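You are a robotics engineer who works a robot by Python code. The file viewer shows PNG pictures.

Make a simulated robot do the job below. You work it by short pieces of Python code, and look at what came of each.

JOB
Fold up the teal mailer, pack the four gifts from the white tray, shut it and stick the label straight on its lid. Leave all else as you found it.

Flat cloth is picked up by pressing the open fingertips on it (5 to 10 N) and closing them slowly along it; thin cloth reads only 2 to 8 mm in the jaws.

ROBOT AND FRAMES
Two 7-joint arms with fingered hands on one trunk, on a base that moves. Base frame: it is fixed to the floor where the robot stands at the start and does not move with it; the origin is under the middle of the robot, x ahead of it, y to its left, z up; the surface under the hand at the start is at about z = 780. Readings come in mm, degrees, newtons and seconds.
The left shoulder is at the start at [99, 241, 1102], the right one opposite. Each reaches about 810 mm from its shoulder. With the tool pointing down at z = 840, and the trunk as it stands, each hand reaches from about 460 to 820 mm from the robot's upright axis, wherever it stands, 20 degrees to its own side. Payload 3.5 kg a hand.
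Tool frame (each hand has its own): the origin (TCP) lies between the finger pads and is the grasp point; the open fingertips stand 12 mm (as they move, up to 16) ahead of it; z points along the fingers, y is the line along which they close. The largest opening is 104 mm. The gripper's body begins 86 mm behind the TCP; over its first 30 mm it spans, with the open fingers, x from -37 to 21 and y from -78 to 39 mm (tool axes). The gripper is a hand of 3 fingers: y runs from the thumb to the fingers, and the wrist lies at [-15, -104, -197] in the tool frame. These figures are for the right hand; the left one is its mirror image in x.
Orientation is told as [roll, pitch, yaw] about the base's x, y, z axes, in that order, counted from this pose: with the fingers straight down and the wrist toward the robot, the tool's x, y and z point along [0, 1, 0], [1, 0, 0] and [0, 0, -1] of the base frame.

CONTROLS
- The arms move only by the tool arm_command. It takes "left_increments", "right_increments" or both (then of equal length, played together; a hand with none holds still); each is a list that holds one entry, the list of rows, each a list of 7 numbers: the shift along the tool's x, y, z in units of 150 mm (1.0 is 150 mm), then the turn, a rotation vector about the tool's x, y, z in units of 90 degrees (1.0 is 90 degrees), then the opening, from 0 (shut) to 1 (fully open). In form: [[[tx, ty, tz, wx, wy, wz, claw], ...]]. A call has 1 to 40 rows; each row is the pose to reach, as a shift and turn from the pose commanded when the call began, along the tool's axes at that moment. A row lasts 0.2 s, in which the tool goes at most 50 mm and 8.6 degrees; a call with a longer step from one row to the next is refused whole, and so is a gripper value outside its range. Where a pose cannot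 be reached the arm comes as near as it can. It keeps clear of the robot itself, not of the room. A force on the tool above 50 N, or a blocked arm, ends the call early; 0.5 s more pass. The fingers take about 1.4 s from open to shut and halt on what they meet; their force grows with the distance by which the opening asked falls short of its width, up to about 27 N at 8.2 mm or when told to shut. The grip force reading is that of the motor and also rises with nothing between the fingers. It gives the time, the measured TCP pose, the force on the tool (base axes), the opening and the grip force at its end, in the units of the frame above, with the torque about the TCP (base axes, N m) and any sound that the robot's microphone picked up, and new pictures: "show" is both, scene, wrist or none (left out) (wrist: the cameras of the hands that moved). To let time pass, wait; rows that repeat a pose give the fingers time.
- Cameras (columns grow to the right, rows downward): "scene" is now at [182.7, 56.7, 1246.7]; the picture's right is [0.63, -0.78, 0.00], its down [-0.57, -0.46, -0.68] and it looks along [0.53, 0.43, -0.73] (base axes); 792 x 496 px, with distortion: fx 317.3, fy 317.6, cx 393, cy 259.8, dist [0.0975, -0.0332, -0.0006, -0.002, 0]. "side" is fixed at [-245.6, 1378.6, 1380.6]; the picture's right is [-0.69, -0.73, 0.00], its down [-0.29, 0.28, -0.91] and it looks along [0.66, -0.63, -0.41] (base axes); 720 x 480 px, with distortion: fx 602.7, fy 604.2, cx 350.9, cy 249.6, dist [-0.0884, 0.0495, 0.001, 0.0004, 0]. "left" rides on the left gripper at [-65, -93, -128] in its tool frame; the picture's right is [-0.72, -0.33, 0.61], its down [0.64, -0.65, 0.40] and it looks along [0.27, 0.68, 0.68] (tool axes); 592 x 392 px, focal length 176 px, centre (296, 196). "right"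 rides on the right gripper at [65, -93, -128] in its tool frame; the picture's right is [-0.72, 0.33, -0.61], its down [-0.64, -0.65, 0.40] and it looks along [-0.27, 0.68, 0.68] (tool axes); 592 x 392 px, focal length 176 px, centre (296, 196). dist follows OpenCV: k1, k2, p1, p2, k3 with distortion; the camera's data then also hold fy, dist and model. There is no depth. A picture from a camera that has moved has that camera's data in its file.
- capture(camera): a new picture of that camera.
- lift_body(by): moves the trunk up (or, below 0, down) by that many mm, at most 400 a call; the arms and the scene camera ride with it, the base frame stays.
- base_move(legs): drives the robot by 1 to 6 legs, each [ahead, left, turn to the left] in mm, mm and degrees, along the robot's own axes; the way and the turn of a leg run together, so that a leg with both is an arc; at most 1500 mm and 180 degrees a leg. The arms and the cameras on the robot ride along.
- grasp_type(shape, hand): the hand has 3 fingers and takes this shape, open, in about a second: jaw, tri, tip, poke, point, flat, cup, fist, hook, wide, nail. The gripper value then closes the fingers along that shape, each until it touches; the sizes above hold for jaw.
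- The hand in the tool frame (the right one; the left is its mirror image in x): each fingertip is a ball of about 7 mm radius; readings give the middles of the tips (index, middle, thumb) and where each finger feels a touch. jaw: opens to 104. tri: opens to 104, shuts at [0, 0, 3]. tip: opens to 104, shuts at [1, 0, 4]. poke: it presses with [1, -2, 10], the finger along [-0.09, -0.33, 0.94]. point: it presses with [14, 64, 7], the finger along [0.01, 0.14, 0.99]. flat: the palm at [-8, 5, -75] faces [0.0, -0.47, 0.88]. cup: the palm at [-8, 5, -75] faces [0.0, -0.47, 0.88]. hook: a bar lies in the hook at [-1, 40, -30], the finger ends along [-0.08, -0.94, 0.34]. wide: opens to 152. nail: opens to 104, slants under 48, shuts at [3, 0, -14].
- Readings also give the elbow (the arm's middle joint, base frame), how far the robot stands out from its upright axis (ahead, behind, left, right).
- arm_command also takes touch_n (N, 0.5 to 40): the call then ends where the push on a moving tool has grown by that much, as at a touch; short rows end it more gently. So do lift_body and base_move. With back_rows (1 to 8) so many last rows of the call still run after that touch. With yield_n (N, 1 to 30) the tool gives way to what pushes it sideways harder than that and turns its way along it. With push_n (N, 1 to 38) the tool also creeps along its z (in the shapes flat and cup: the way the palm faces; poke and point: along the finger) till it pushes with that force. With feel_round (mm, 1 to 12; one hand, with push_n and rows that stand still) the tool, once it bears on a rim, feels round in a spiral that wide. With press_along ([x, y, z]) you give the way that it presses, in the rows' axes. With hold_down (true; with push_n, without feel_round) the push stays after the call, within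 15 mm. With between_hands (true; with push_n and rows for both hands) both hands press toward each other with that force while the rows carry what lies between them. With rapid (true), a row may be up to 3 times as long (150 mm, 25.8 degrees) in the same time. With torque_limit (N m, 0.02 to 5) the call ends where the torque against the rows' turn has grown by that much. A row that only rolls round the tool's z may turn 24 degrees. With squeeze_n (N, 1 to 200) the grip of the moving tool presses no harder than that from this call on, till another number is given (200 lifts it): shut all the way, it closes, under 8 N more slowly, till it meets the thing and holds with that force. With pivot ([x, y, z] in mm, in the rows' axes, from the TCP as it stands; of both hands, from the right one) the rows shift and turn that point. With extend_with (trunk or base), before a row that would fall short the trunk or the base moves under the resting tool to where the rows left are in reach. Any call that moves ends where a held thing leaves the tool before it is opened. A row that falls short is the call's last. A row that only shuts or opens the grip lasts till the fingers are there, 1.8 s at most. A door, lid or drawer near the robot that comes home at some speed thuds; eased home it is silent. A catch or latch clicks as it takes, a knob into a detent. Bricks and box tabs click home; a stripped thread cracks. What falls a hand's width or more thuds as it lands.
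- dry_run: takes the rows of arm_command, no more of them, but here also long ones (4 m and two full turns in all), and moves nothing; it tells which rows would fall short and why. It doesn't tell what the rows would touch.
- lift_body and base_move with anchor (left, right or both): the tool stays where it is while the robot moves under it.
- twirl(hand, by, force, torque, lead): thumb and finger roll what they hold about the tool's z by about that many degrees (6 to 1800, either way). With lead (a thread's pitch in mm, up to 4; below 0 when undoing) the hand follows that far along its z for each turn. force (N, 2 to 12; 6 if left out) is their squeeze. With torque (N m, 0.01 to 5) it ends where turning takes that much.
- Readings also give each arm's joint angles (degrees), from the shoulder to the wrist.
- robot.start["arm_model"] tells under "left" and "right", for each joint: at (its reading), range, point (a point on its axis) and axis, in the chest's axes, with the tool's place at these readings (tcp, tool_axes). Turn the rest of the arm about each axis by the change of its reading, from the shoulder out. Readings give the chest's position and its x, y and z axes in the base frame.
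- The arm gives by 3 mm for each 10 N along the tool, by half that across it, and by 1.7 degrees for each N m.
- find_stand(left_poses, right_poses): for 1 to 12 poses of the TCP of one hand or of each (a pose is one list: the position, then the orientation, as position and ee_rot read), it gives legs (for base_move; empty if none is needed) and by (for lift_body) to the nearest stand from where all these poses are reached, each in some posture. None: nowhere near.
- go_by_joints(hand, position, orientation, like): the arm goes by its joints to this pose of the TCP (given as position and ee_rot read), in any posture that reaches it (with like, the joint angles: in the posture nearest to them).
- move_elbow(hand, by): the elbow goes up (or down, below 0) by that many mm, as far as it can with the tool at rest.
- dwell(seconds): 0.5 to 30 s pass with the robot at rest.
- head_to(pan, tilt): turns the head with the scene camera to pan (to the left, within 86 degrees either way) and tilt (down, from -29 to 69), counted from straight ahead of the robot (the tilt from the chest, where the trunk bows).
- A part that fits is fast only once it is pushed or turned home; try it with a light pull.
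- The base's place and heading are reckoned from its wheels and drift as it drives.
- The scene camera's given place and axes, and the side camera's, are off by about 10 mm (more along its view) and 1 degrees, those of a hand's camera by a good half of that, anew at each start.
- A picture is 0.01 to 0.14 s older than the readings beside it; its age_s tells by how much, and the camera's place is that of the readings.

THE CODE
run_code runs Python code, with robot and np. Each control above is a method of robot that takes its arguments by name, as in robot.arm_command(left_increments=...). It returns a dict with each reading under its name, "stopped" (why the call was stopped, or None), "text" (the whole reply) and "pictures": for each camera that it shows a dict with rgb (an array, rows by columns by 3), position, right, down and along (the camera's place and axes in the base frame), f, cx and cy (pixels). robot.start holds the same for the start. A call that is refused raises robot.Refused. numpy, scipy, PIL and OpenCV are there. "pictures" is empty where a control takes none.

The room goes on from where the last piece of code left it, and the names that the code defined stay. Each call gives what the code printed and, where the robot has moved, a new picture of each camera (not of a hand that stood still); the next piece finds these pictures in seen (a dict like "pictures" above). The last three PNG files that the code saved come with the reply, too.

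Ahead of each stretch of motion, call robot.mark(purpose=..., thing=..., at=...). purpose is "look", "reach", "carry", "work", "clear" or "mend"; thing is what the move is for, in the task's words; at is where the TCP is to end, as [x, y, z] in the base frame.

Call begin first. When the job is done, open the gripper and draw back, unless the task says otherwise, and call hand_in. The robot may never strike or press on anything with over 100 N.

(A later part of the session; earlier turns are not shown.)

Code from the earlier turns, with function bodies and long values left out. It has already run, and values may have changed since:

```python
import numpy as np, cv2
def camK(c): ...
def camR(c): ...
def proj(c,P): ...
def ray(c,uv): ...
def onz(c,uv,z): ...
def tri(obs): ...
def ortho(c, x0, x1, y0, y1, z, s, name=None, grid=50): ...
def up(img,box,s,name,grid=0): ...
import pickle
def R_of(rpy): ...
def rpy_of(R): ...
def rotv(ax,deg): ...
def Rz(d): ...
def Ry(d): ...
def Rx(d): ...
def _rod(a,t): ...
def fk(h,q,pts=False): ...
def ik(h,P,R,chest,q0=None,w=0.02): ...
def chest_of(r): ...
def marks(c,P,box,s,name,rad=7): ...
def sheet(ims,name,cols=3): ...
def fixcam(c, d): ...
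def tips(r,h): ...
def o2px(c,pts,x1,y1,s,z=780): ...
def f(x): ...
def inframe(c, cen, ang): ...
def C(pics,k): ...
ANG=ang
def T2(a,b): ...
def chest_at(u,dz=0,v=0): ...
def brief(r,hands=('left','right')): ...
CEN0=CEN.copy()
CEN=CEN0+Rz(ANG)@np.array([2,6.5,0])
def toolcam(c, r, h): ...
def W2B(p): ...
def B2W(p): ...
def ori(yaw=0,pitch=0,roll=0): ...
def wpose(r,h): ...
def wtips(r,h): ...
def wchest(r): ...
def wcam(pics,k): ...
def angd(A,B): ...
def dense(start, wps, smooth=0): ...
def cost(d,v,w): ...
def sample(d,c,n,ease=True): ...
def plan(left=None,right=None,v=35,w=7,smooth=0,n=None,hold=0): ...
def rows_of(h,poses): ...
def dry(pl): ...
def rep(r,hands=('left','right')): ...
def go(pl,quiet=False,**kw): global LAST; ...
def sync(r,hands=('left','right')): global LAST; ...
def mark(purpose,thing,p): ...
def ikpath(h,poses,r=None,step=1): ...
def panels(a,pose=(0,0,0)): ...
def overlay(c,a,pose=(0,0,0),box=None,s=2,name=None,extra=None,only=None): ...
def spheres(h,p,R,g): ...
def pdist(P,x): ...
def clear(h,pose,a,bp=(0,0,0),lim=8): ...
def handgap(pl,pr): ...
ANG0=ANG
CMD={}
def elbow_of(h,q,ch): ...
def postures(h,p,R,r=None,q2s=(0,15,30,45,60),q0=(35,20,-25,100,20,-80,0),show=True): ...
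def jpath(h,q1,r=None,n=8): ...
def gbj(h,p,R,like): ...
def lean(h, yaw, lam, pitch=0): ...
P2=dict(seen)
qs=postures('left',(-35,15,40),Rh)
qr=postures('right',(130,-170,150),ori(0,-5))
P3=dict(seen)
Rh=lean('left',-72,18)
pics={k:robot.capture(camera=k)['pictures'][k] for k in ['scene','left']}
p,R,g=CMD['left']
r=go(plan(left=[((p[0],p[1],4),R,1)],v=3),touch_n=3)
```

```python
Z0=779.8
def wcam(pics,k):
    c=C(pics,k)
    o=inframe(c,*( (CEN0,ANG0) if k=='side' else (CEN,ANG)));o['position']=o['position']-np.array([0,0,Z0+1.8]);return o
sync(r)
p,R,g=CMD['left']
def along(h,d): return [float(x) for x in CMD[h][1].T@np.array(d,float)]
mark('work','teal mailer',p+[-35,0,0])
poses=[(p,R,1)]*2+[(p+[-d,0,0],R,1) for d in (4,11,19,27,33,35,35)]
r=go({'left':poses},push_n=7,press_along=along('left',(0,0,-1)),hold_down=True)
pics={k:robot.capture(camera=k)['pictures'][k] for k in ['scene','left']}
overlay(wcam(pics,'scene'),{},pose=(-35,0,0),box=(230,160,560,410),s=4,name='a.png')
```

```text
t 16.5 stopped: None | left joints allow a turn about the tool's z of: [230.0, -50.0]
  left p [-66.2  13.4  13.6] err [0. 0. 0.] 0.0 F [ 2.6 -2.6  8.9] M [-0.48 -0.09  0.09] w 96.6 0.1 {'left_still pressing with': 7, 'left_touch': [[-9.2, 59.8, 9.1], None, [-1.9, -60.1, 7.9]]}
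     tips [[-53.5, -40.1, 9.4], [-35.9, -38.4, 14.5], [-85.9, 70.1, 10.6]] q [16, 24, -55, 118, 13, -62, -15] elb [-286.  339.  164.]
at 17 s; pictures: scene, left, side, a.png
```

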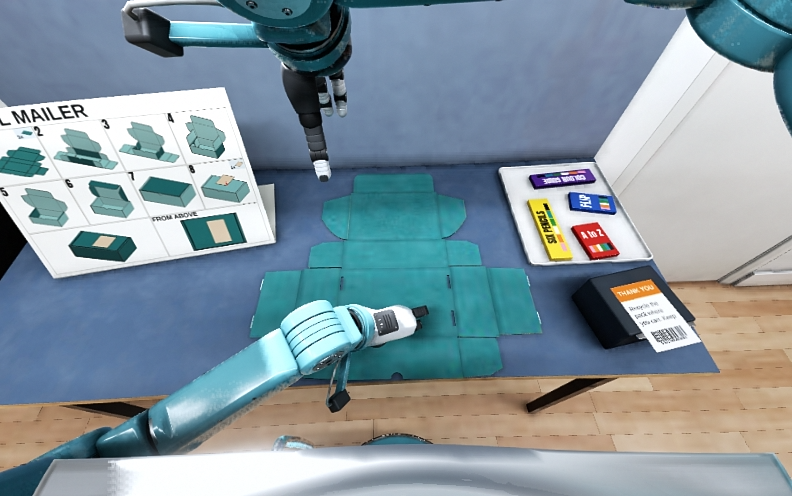

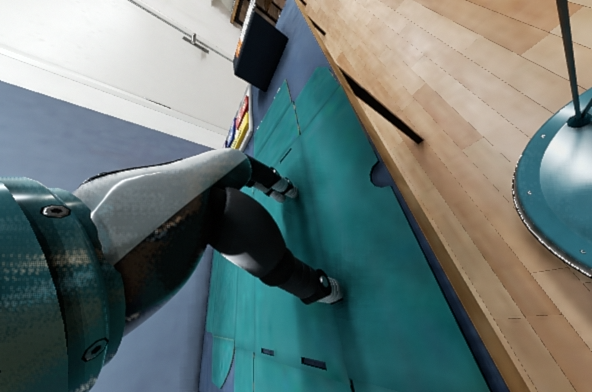

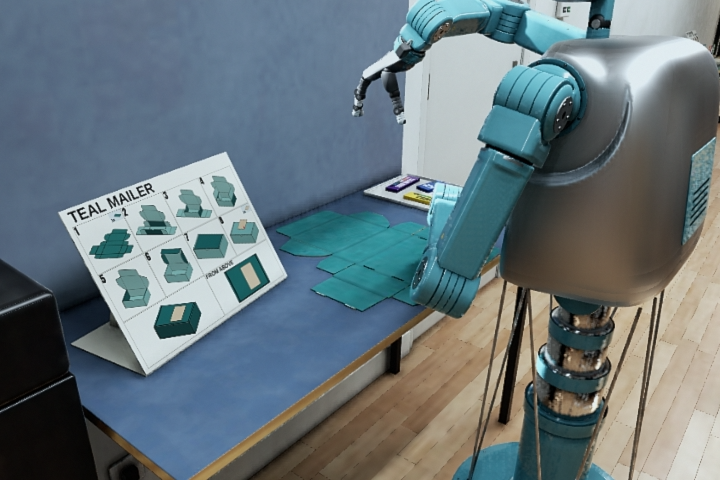

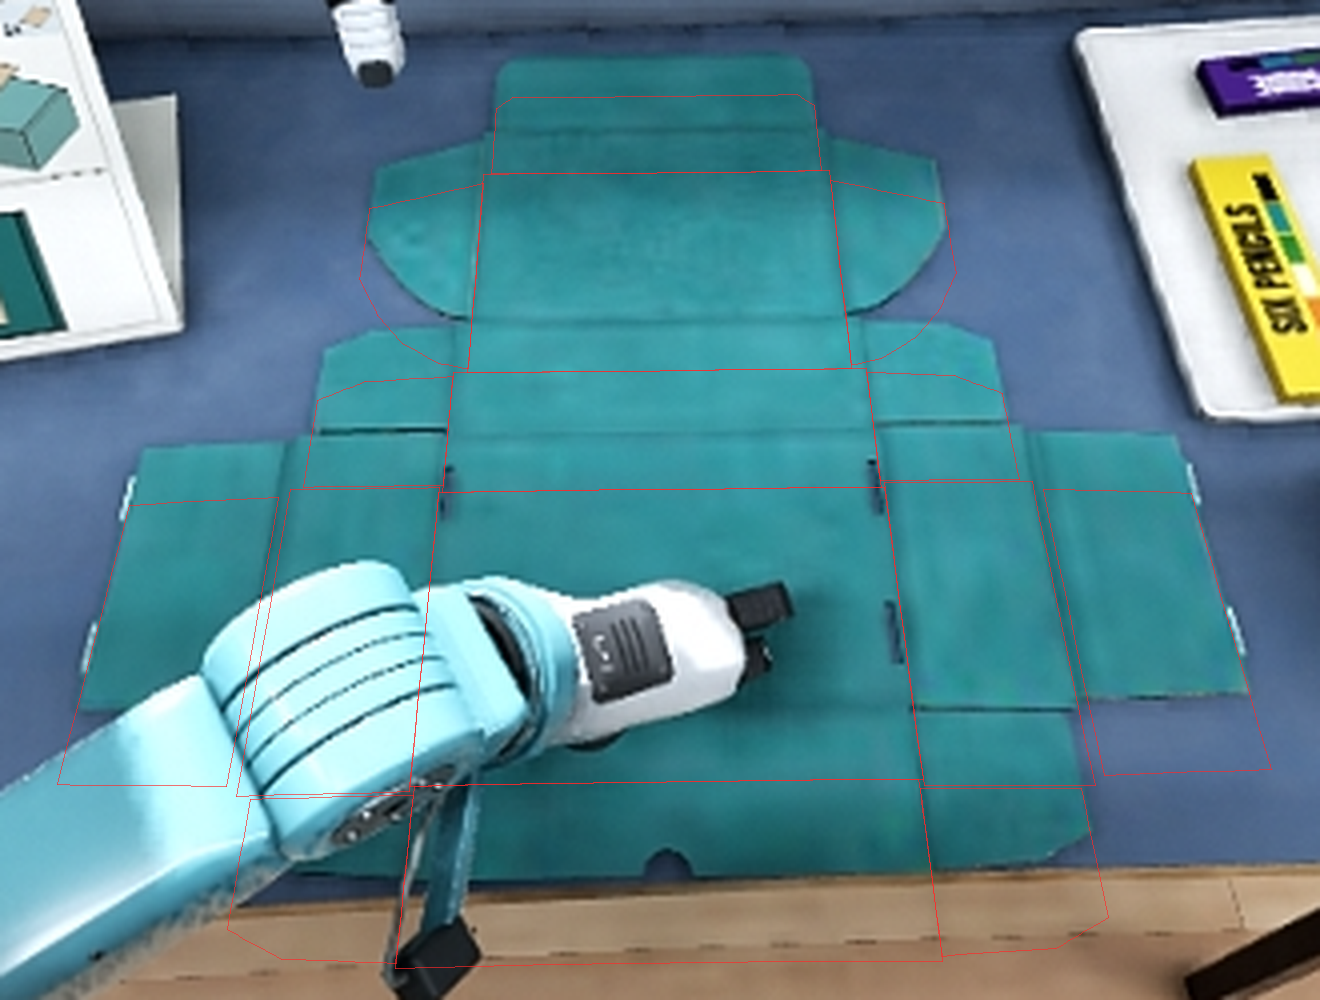

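```python
mark('reach','teal mailer lid',(150,-165,130))
r=robot.lift_body(by=-55,anchor='left');sync(r);rep(r);print(wchest(r)[0])
qr=postures('right',(150,-165,130),ori(0,-8))
jpath('right',qr[1])
postures('right',(265,-150,2),ori(0,-10),q0=qr[1]);
try:
    r=gbj('right',(150,-165,130),ori(0,-8),qr[1])
except robot.Refused as e: print('refused',e)
```

```text
t 19.5 stopped: None | 
  left p [-67.4  11.3  15.6] err [0. 0. 0.] 0.0 F [-0.2 -1.7  7.7] M [-0.44 -0.1  -0.02] w 95.5 0.2 {'left_still pressing with': 7, 'left_touch': [[-9.9, 53.9, 11.2], None, None]}
     tips [[-56.3, -38.5, 9.9], [-37.5, -40.7, 16.3], [-85.2, 69.1, 13.1]] q [20, 23, -54, 130, 14, -74, -13] elb [-266.  338.  112.]
  right p [ 49.9  79.8 288.5] err [0. 0. 0.] 0.0 F [-0.1  1.2  0.3] M [ 0.01 -0.    0.01] w 103.7 0.0 
     tips [[108.0, 85.8, 285.8], [108.6, 68.4, 284.2], [-9.4, 79.3, 287.0]] q [119, 0, -92, 96, -107, 90, -84] elb [ -56. -214.  495.]
[-359.36763685   -0.56482788  392.4       ]
[  46    0  -12   98    2 -106   12] err 0.0 elbow [-137. -237.  165.]
[  51   15  -28   98   20 -103   29] err 0.0 elbow [-124. -308.  189.]
[ 65  30 -52  98  39 -92  48] err 0.0 elbow [-107. -374.  251.]
[ 92  38 -90  98  58 -73  65] err 0.1 elbow [ -89. -407.  359.]
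[ 92  38 -90  98  58 -73  65] err 0.2 elbow [ -90. -407.  359.]
0.0 [ 50.  80. 288.] z [-0. -0. -1.] elb [ -58. -214.  494.]
0.12 [-39. 186. 305.] z [-0.45  0.54 -0.71] elb [ -46. -224.  455.]
0.25 [-82. 242. 415.] z [-0.59  0.81  0.01] elb [ -40. -235.  415.]
0.38 [-33. 225. 542.] z [-0.22  0.69  0.69] elb [ -39. -246.  373.]
0.5 [ 88. 145. 599.] z [0.43 0.32 0.85] elb [ -44. -258.  333.]
0.62 [214.  36. 547.] z [ 0.91 -0.07  0.41] elb [ -56. -270.  293.]
0.75 [277. -61. 408.] z [ 0.92 -0.26 -0.3 ] elb [ -73. -282.  255.]
0.88 [ 250. -128.  249.] z [ 0.48 -0.2  -0.86] elb [ -96. -295.  220.]
1.0 [ 150. -165.  130.] z [-0.14  0.   -0.99] elb [-124. -308.  189.]
[ 66   0 -29  35  16 -63  18] err 0.0 elbow [ -74. -229.  247.]
[ 81   9 -90  35  66 -50  34] err 0.2 elbow [ -54. -261.  296.]
[ 81   9 -90  36  66 -50  35] err 0.5 elbow [ -54. -262.  295.]
[ 81   9 -90  36  66 -51  35] err 0.9 elbow [ -54. -263.  295.]
[ 81   9 -90  36  66 -51  35] err 1.2 elbow [ -54. -264.  295.]
t 25.1 stopped: None | 
  right p [ 150.2 -165.   130.2] err [0. 0. 0.] 0.0 F [0.8 0.  0.2] M [0.   0.01 0.  ] w 103.9 0.0 
     tips [[207.2, -158.9, 119.2], [207.7, -176.3, 117.4], [91.3, -165.5, 137.3]] q [51, 14, -27, 99, 20, -104, 29] elb [-123. -307.  185.]
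at 25 s; pictures: scene, right, side
```

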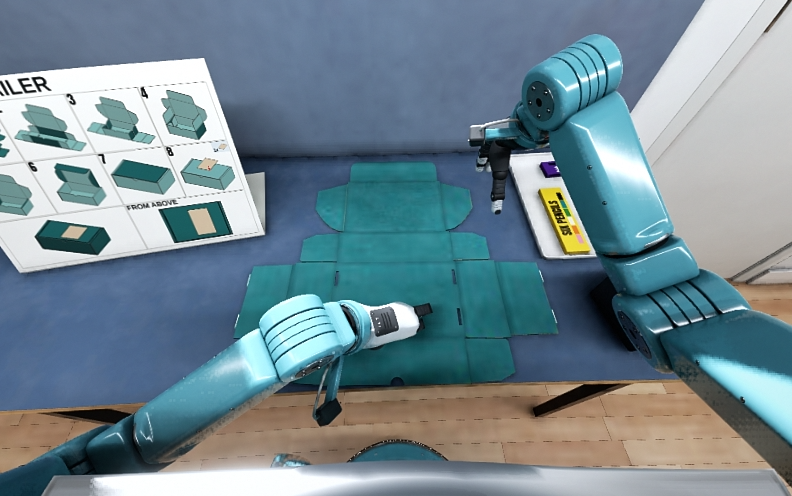

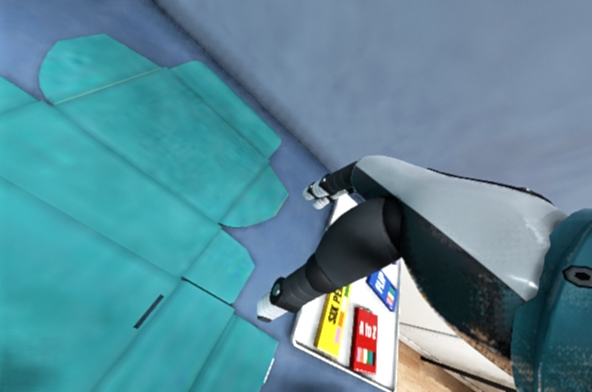

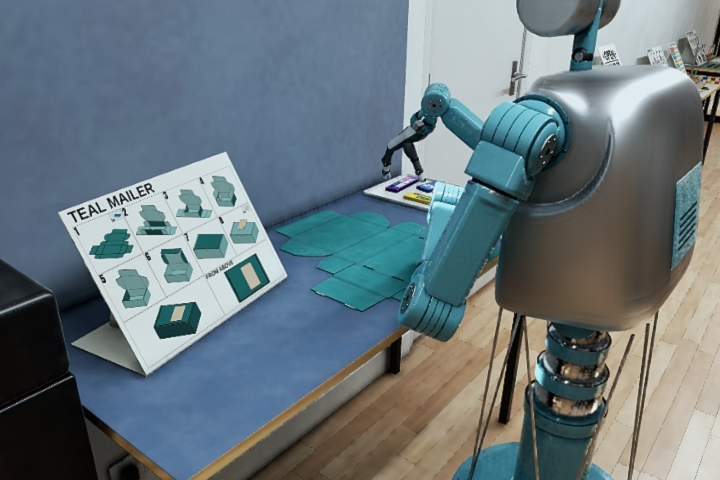

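```python
mark('reach','teal mailer lid',(264,-150,22))
r=robot.grasp_type(shape='nail',hand='right');print(r['right_fingertips'],r['right_grip_width'])
sync(r,('right',))
r=go(plan(right=[((245,-152,60),ori(-5,-9),.5),((264,-150,22),ori(-8,-9),.35)],smooth=25,hold=1))
print(r['right_fingertips'])
pics={k:robot.capture(camera=k)['pictures'][k] for k in ['scene','right','side']}
overlay(wcam(pics,'right'),{},box=(200,120,400,320),s=6,name='a.png',extra=wtips(r,'right'))
up(pics['side']['rgb'],(330,160,440,250),10,'b.png')
up(pics['scene']['rgb'],(410,130,510,230),10,'c.png')
```

```text
[[-0.2, 58.2, 1.1], [-8.7, -3.4, -44.8], [-0.8, -59.3, 1.5]] 97.8
t 29.1 stopped: None | right joints allow a turn about the tool's z of: [30.0, -40.0]
  right p [ 262.6 -150.2   21.6] err [-1.4 -0.2 -0.4] 0.3 F [-0.3 -0.9  0.4] M [ 0.01 -0.04 -0.01] w 36.9 0.0 
     tips [[287.6, -152.5, 33.0], [264.8, -159.7, 69.6], [239.2, -145.7, 40.0]] q [65, 3, -36, 45, 16, -70, 31] elb [ -75. -241.  241.]
[[1.1, 23.0, -15.1], [-9.0, -4.1, -48.0], [1.4, -26.4, -14.5]]
at 30 s; pictures: scene, right, side, a.png, b.png, c.png
```

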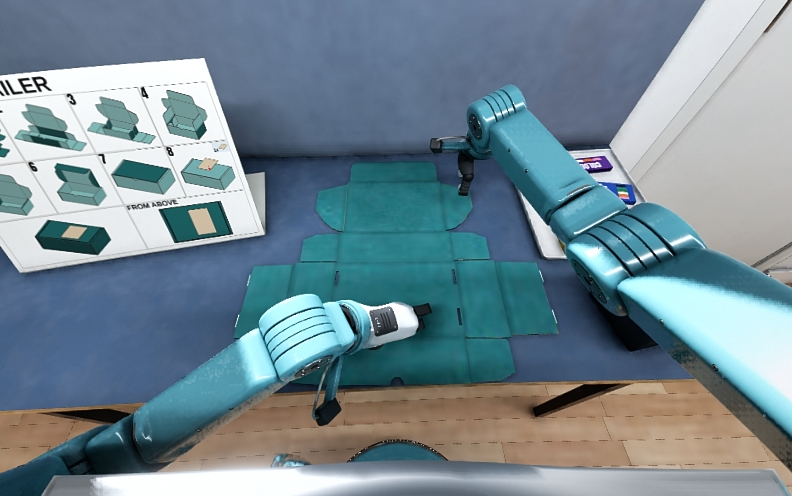

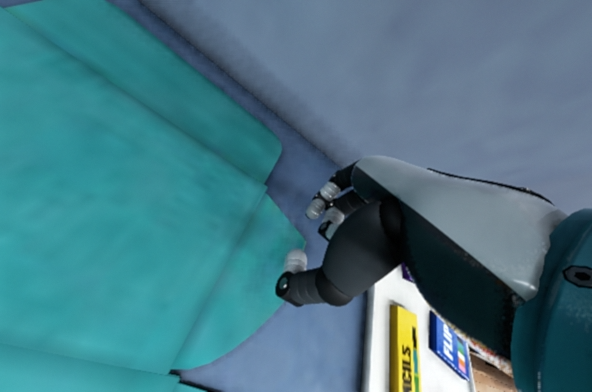

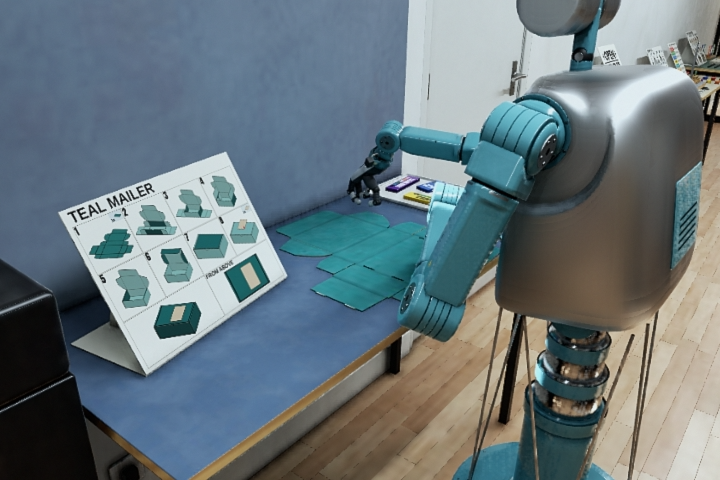

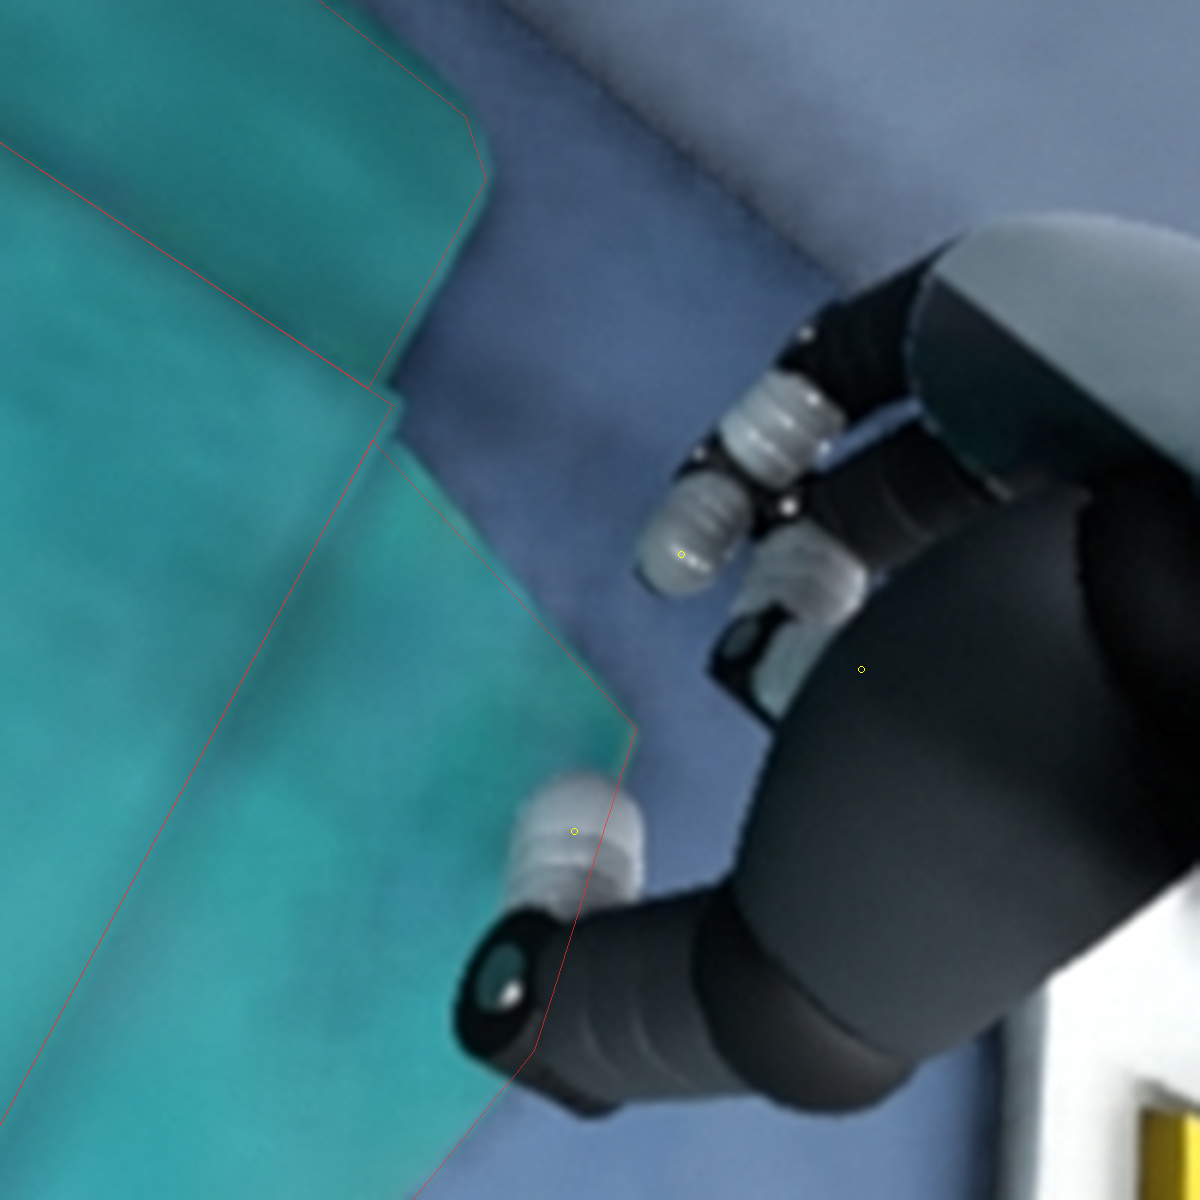

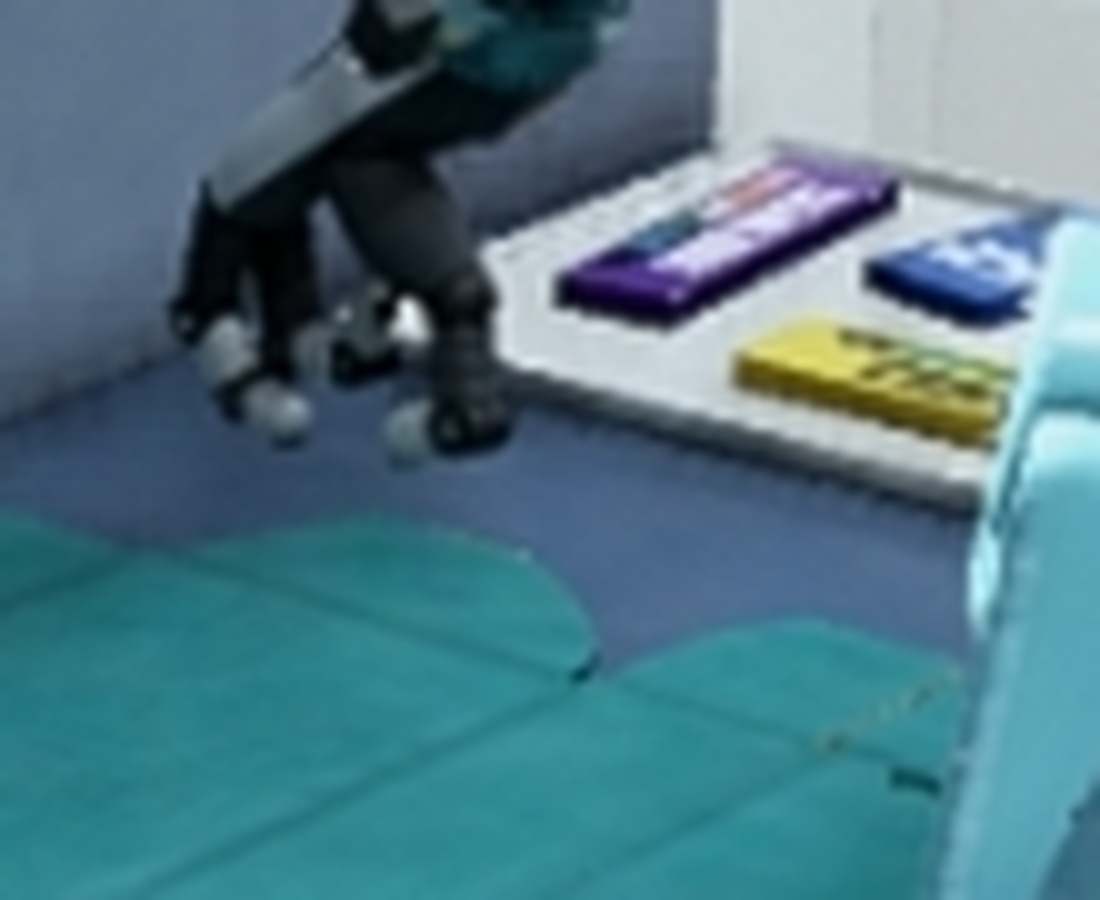

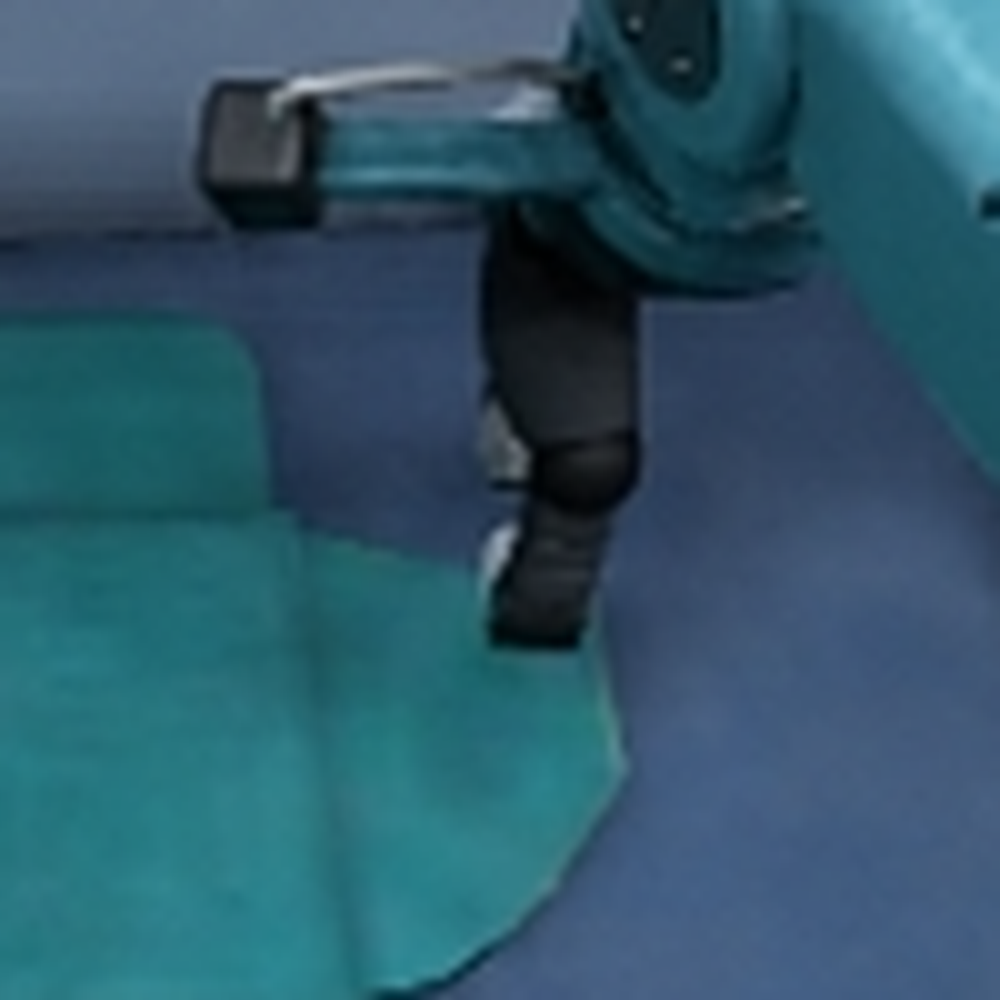

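```python
p,R,g=CMD['left'];Rn=R@Rx(-2.0)
mark('work','teal mailer',p)
r=go({'left':[(p,R@Rx(-1),1),(p,Rn,1),(p,Rn,1),(p,Rn,1)]},push_n=13,press_along=along('left',(0,0,-1)),hold_down=True)
Rs=ori(-10,-8)
TI=np.array([1.1,23,-15.1])
def at_tip(tip,R,T=None): return np.array(tip,float)-R@(TI if T is None else T)
mark('reach','teal mailer lid',at_tip((295,-154,8),Rs))
go(plan(right=[(at_tip((295,-154,15),Rs),Rs,.35)],v=12),quiet=True)
r=go(plan(right=[(at_tip((295,-154,2),Rs),Rs,.35)],v=2),touch_n=2.5)
overlay(wcam(robot.capture(camera='right')['pictures'],'right'),{},box=(260,160,360,280),s=9,name='a.png',extra=wtips(r,'right'))
```

```text
t 32.0 stopped: None | left joints allow a turn about the tool's z of: [240.0, -30.0]
  left p [-66.   12.2  13.3] err [0. 0. 0.] 0.0 F [-0.4 -1.7 13. ] M [-0.06 -0.    0.02] w 100.5 0.0 {'left_mean force': [0.23, -1.68, 11.64], 'left_still pressing with': 13, 'left_touch': [[-8.8, 54.9, 11.0], None, [-2.0, -64.8, 6.9]]}
     tips [[-53.8, -36.7, 9.2], [-36.8, -40.1, 15.7], [-82.3, 69.8, 9.5]] q [19, 24, -53, 130, 15, -72, -14] elb [-270.  342.  110.]
t 35.2 stopped: stopped in row 7 (right hand): the force on the tool changed by as much as was asked; the commanded pose now lies on the row's line, as far along as the tool got | right joints allow a turn about the tool's z of: [20.0, -30.0] / stopped in row 7 (right hand): the force on the tool changed by as much as was asked; the commanded pose now lies on the row's line, as far along as the tool got
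  right p [ 270.4 -148.8   -2.6] err [0. 0. 0.] 0.0 F [-0.2  0.4  1.7] M [-0.   -0.03  0.  ] w 36.7 0.0 {'right_touch': [[5.6, 30.0, -6.7], None, None]}
     tips [[296.7, -151.9, 8.1], [270.8, -157.2, 44.7], [247.6, -143.1, 15.6]] q [66, 0, -36, 35, 14, -62, 33] elb [ -75. -227.  246.]
at 36 s; pictures: scene, right, side, a.png
```

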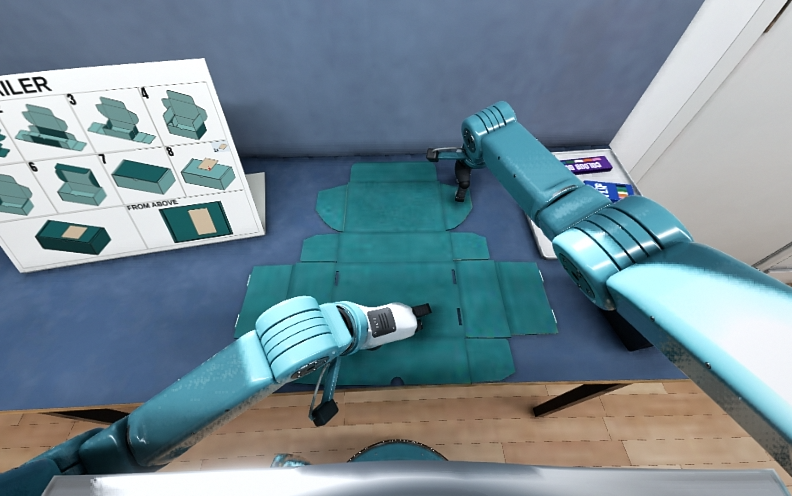

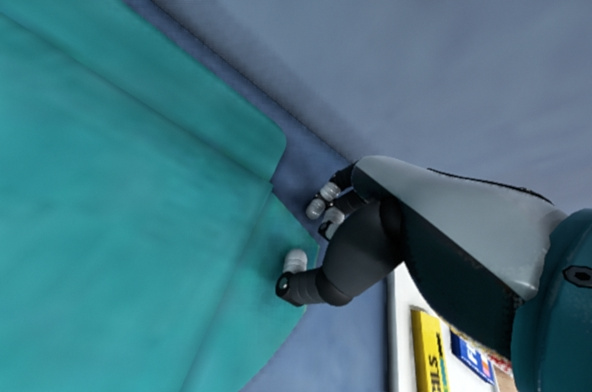

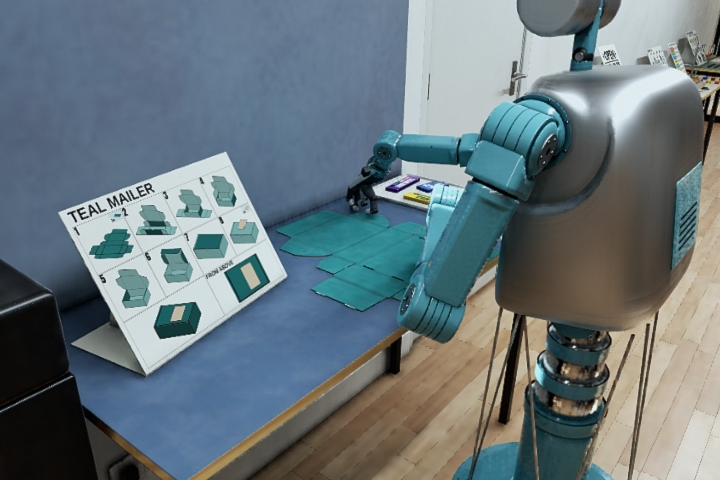

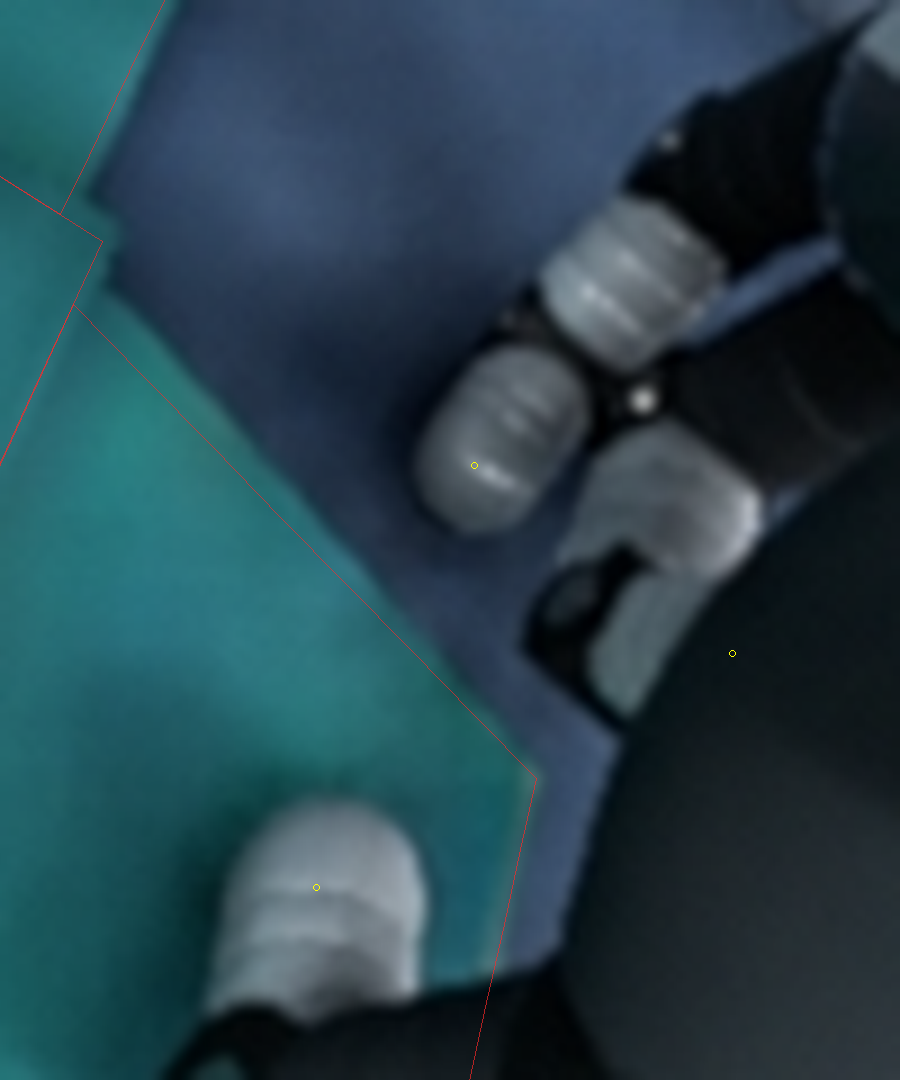

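```python
p,R,g=CMD['right'];tip=p+R@TI
mark('reach','teal mailer lid',p)
poses=[(at_tip(tip+[-d,0,0],ori(-10,a)),ori(-10,a),.35) for d,a in ((1,-6.5),(2.5,-4.5),(4,-3),(4,-3),(4,-3))]
r=go({'right':poses},push_n=2.5,press_along=along('right',(0,0,-1)))
print(r['right_fingertips'])
overlay(wcam(robot.capture(camera='right')['pictures'],'right'),{},box=(260,160,360,280),s=9,name='a.png',extra=wtips(r,'right'))
```

```text
t 37.7 stopped: None | right joints allow a turn about the tool's z of: [30.0, -50.0]
  right p [ 268.5 -150.3   -4.2] err [0. 0. 0.] 0.0 F [-0.4  0.3  3.5] M [-0.01  0.    0.  ] w 36.9 0.0 {'right_mean force': [0.55, -0.11, 2.24], 'right_touch': [[5.1, 21.6, -6.2], None, [-2.3, -19.9, -7.4]]}
     tips [[294.3, -153.6, 8.5], [264.9, -157.8, 43.1], [244.2, -144.2, 11.9]] q [61, 4, -37, 46, 10, -62, 38] elb [ -89. -246.  218.]
[[1.2, 25.3, -14.0], [-8.0, -4.7, -47.1], [1.8, -25.8, -14.8]]
at 38 s; pictures: scene, right, side, a.png
```

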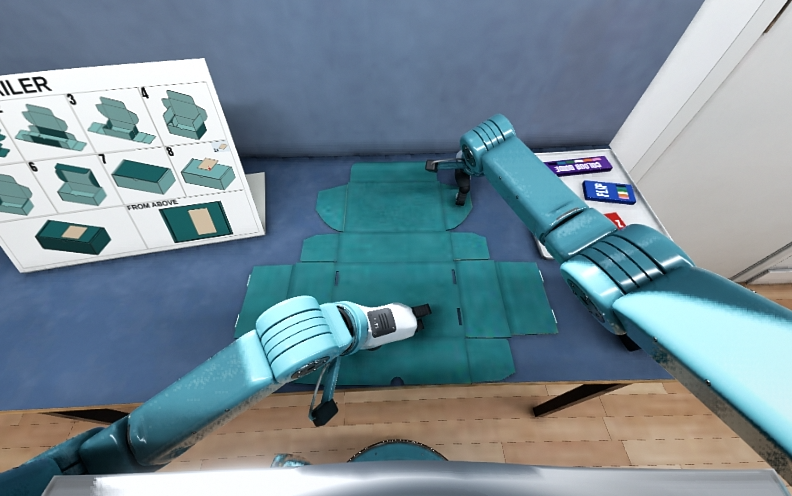

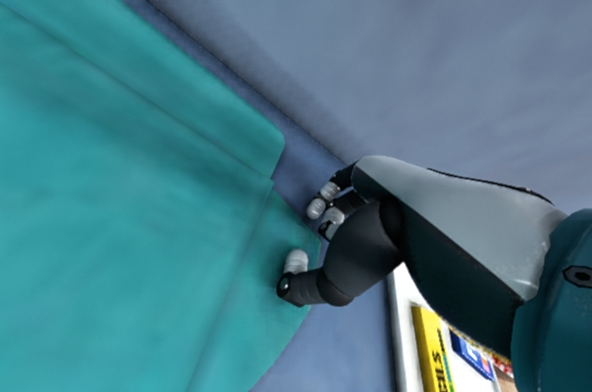

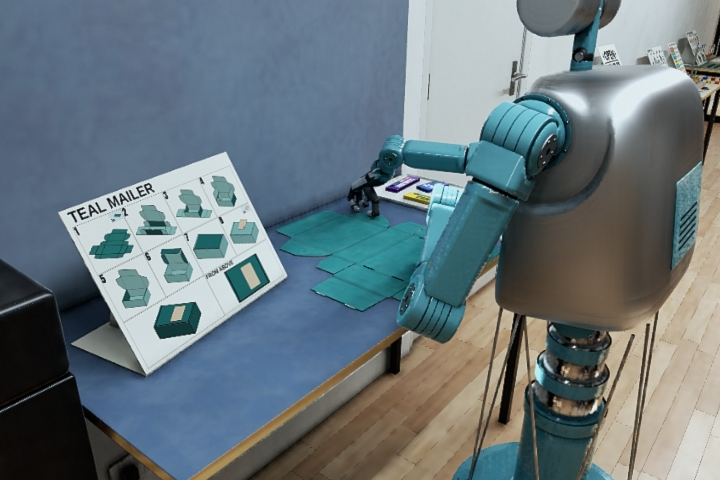

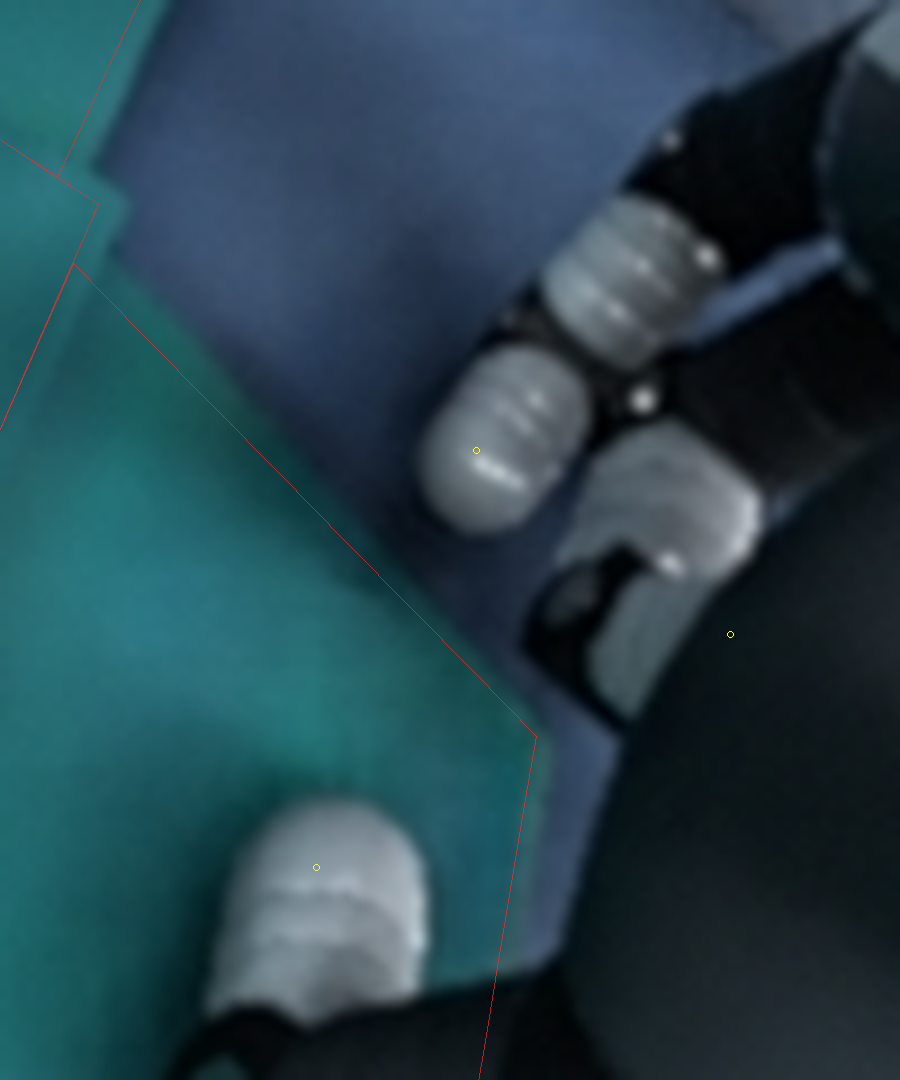

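```python
p,R,g=CMD['right'];TI=np.array([1.1,24,-14.6]);tip=p+R@TI
Rs=ori(-10,-4);dirn=Rz(-14)@np.array([-1.,0,0])
mark('work','teal mailer lid',p+dirn*15)
poses=[(at_tip(tip+dirn*d,Rs),Rs,.35) for d in (3,6,8,9.5,11,12.5,13.5,14.5)]
try:
    r=go({'right':poses},push_n=2.5,press_along=along('right',(0,0,-1)),touch_n=4)
except robot.Refused as e: print(e)
rep(r,('left',))
overlay(wcam(robot.capture(camera='right')['pictures'],'right'),{},box=(260,160,360,280),s=9,name='a.png',extra=wtips(r,'right'))
```

```text
t 41.1 stopped: stopped in row 8 (right hand): the force on the tool changed by as much as was asked; the commanded pose now lies on the row's line, as far along as the tool got | right joints allow a turn about the tool's z of: [30.0, -50.0] / stopped in row 8 (right hand): the force on the tool changed by as much as was asked; the commanded pose now lies on the row's line, as far along as the tool got
  right p [ 256.2 -146.9   -3.1] err [0. 0. 0.] 0.0 F [ 5.9 -0.9  0.9] M [-0.01  0.   -0.02] w 36.8 0.0 {'right_touch': [[3.4, 22.7, -7.6], None, None]}
     tips [[282.1, -151.1, 8.3], [253.1, -154.5, 44.2], [232.1, -140.8, 13.3]] q [59, 5, -37, 52, 10, -66, 38] elb [ -96. -250.  211.]
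t 41.1 stopped: stopped in row 8 (right hand): the force on the tool changed by as much as was asked; the commanded pose now lies on the row's line, as far along as the tool got | right joints allow a turn about the tool's z of: [30.0, -50.0] / stopped in row 8 (right hand): the force on the tool changed by as much as was asked; the commanded pose now lies on the row's line, as far along as the tool got
  left p [-67.7  14.8  13.2] err [-1.6  2.7 -0.1] 1.0 F [-1.7  1.3 13.4] M [ 0.23  0.12 -0.04] w 90.9 0.1 {'left_still pressing with': 13, 'left_touch': [[-10.1, 56.2, 10.2], None, [-5.0, -64.7, 7.6]]}
     tips [[-57.1, -34.8, 9.0], [-38.4, -37.5, 14.6], [-84.5, 68.7, 11.0]] q [20, 24, -53, 130, 15, -73, -14] elb [-267.  343.  110.]
at 42 s; pictures: scene, right, side, a.png
```

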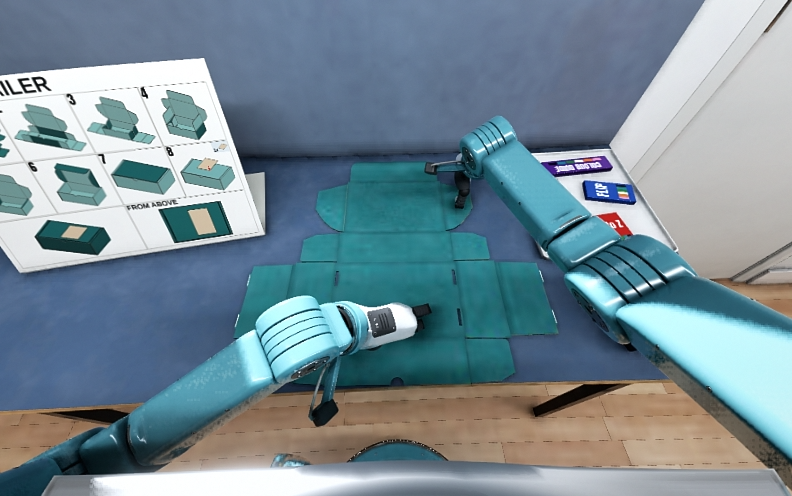

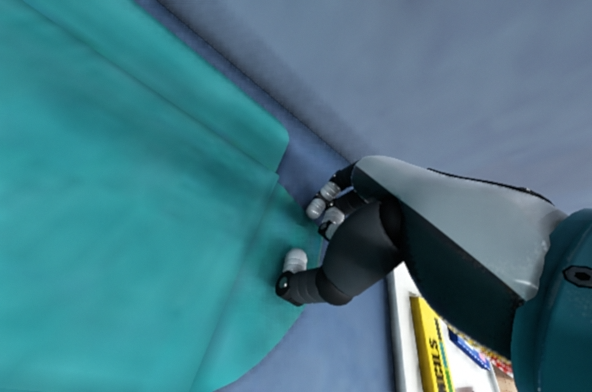

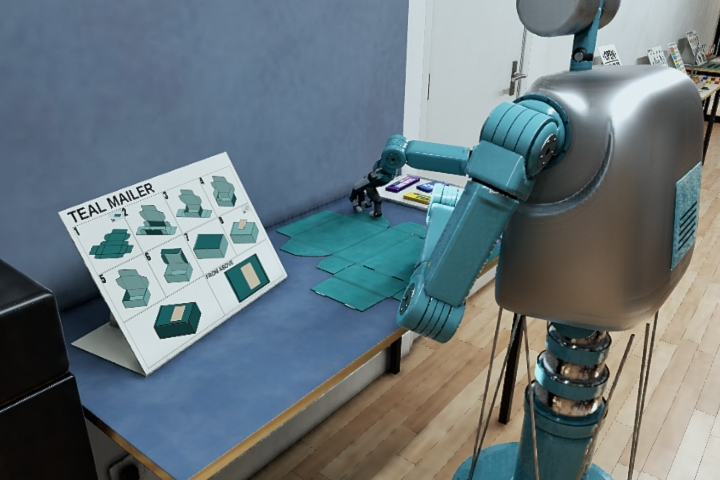

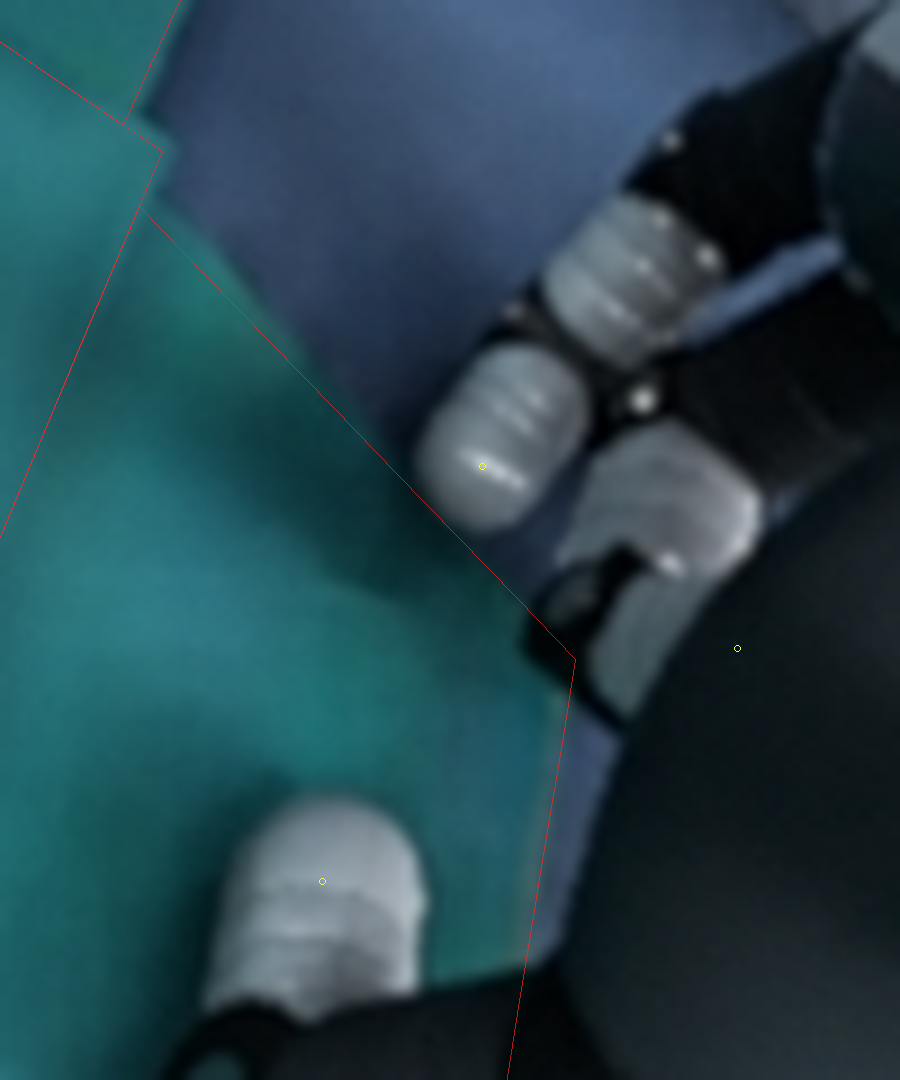

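```python
p,R,g=CMD['right']
mark('work','teal mailer lid',p+[-2,0,30])
poses=[(p+[-d*d/410*1.0,0,d],R,.35) for d in (2,5,9,14,20,26,30)]
r=go({'right':poses},push_n=3,press_along=along('right',dirn))
rep(r,('left',))
pics={k:robot.capture(camera=k)['pictures'][k] for k in ['scene','right','side']}
overlay(wcam(pics,'right'),{},box=(100,60,400,360),s=4,name='a.png',extra=wtips(r,'right'))
up(pics['side']['rgb'],(265,160,440,290),7,'b.png')
```

```text
t 44.0 stopped: None | right joints allow a turn about the tool's z of: [40.0, -60.0]
  right p [ 256.  -148.6   25.4] err [0. 0. 0.] 0.0 F [ 2.6 -0.7 -0.8] M [-0.04  0.   -0.04] w 34.2 0.0 {'right_touch': [[5.1, 20.4, -5.9], None, None]}
     tips [[280.4, -150.8, 36.5], [252.9, -156.3, 72.7], [231.8, -142.6, 41.8]] q [60, 6, -36, 57, 11, -71, 38] elb [ -94. -259.  214.]
t 44.0 stopped: None | right joints allow a turn about the tool's z of: [40.0, -60.0]
  left p [-66.9  14.7  14.1] err [-0.8  2.5  0.8] 0.9 F [-0.2  0.8 13.6] M [ 0.29  0.14 -0.03] w 90.9 0.0 {'left_still pressing with': 13, 'left_touch': [[-8.3, 55.4, 10.8], None, [-4.3, -62.3, 8.1]]}
     tips [[-56.6, -34.9, 9.0], [-37.9, -37.8, 15.7], [-84.2, 68.8, 11.4]] q [20, 24, -53, 130, 15, -73, -14] elb [-267.  343.  110.]
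at 45 s; pictures: scene, right, side, a.png, b.png
```

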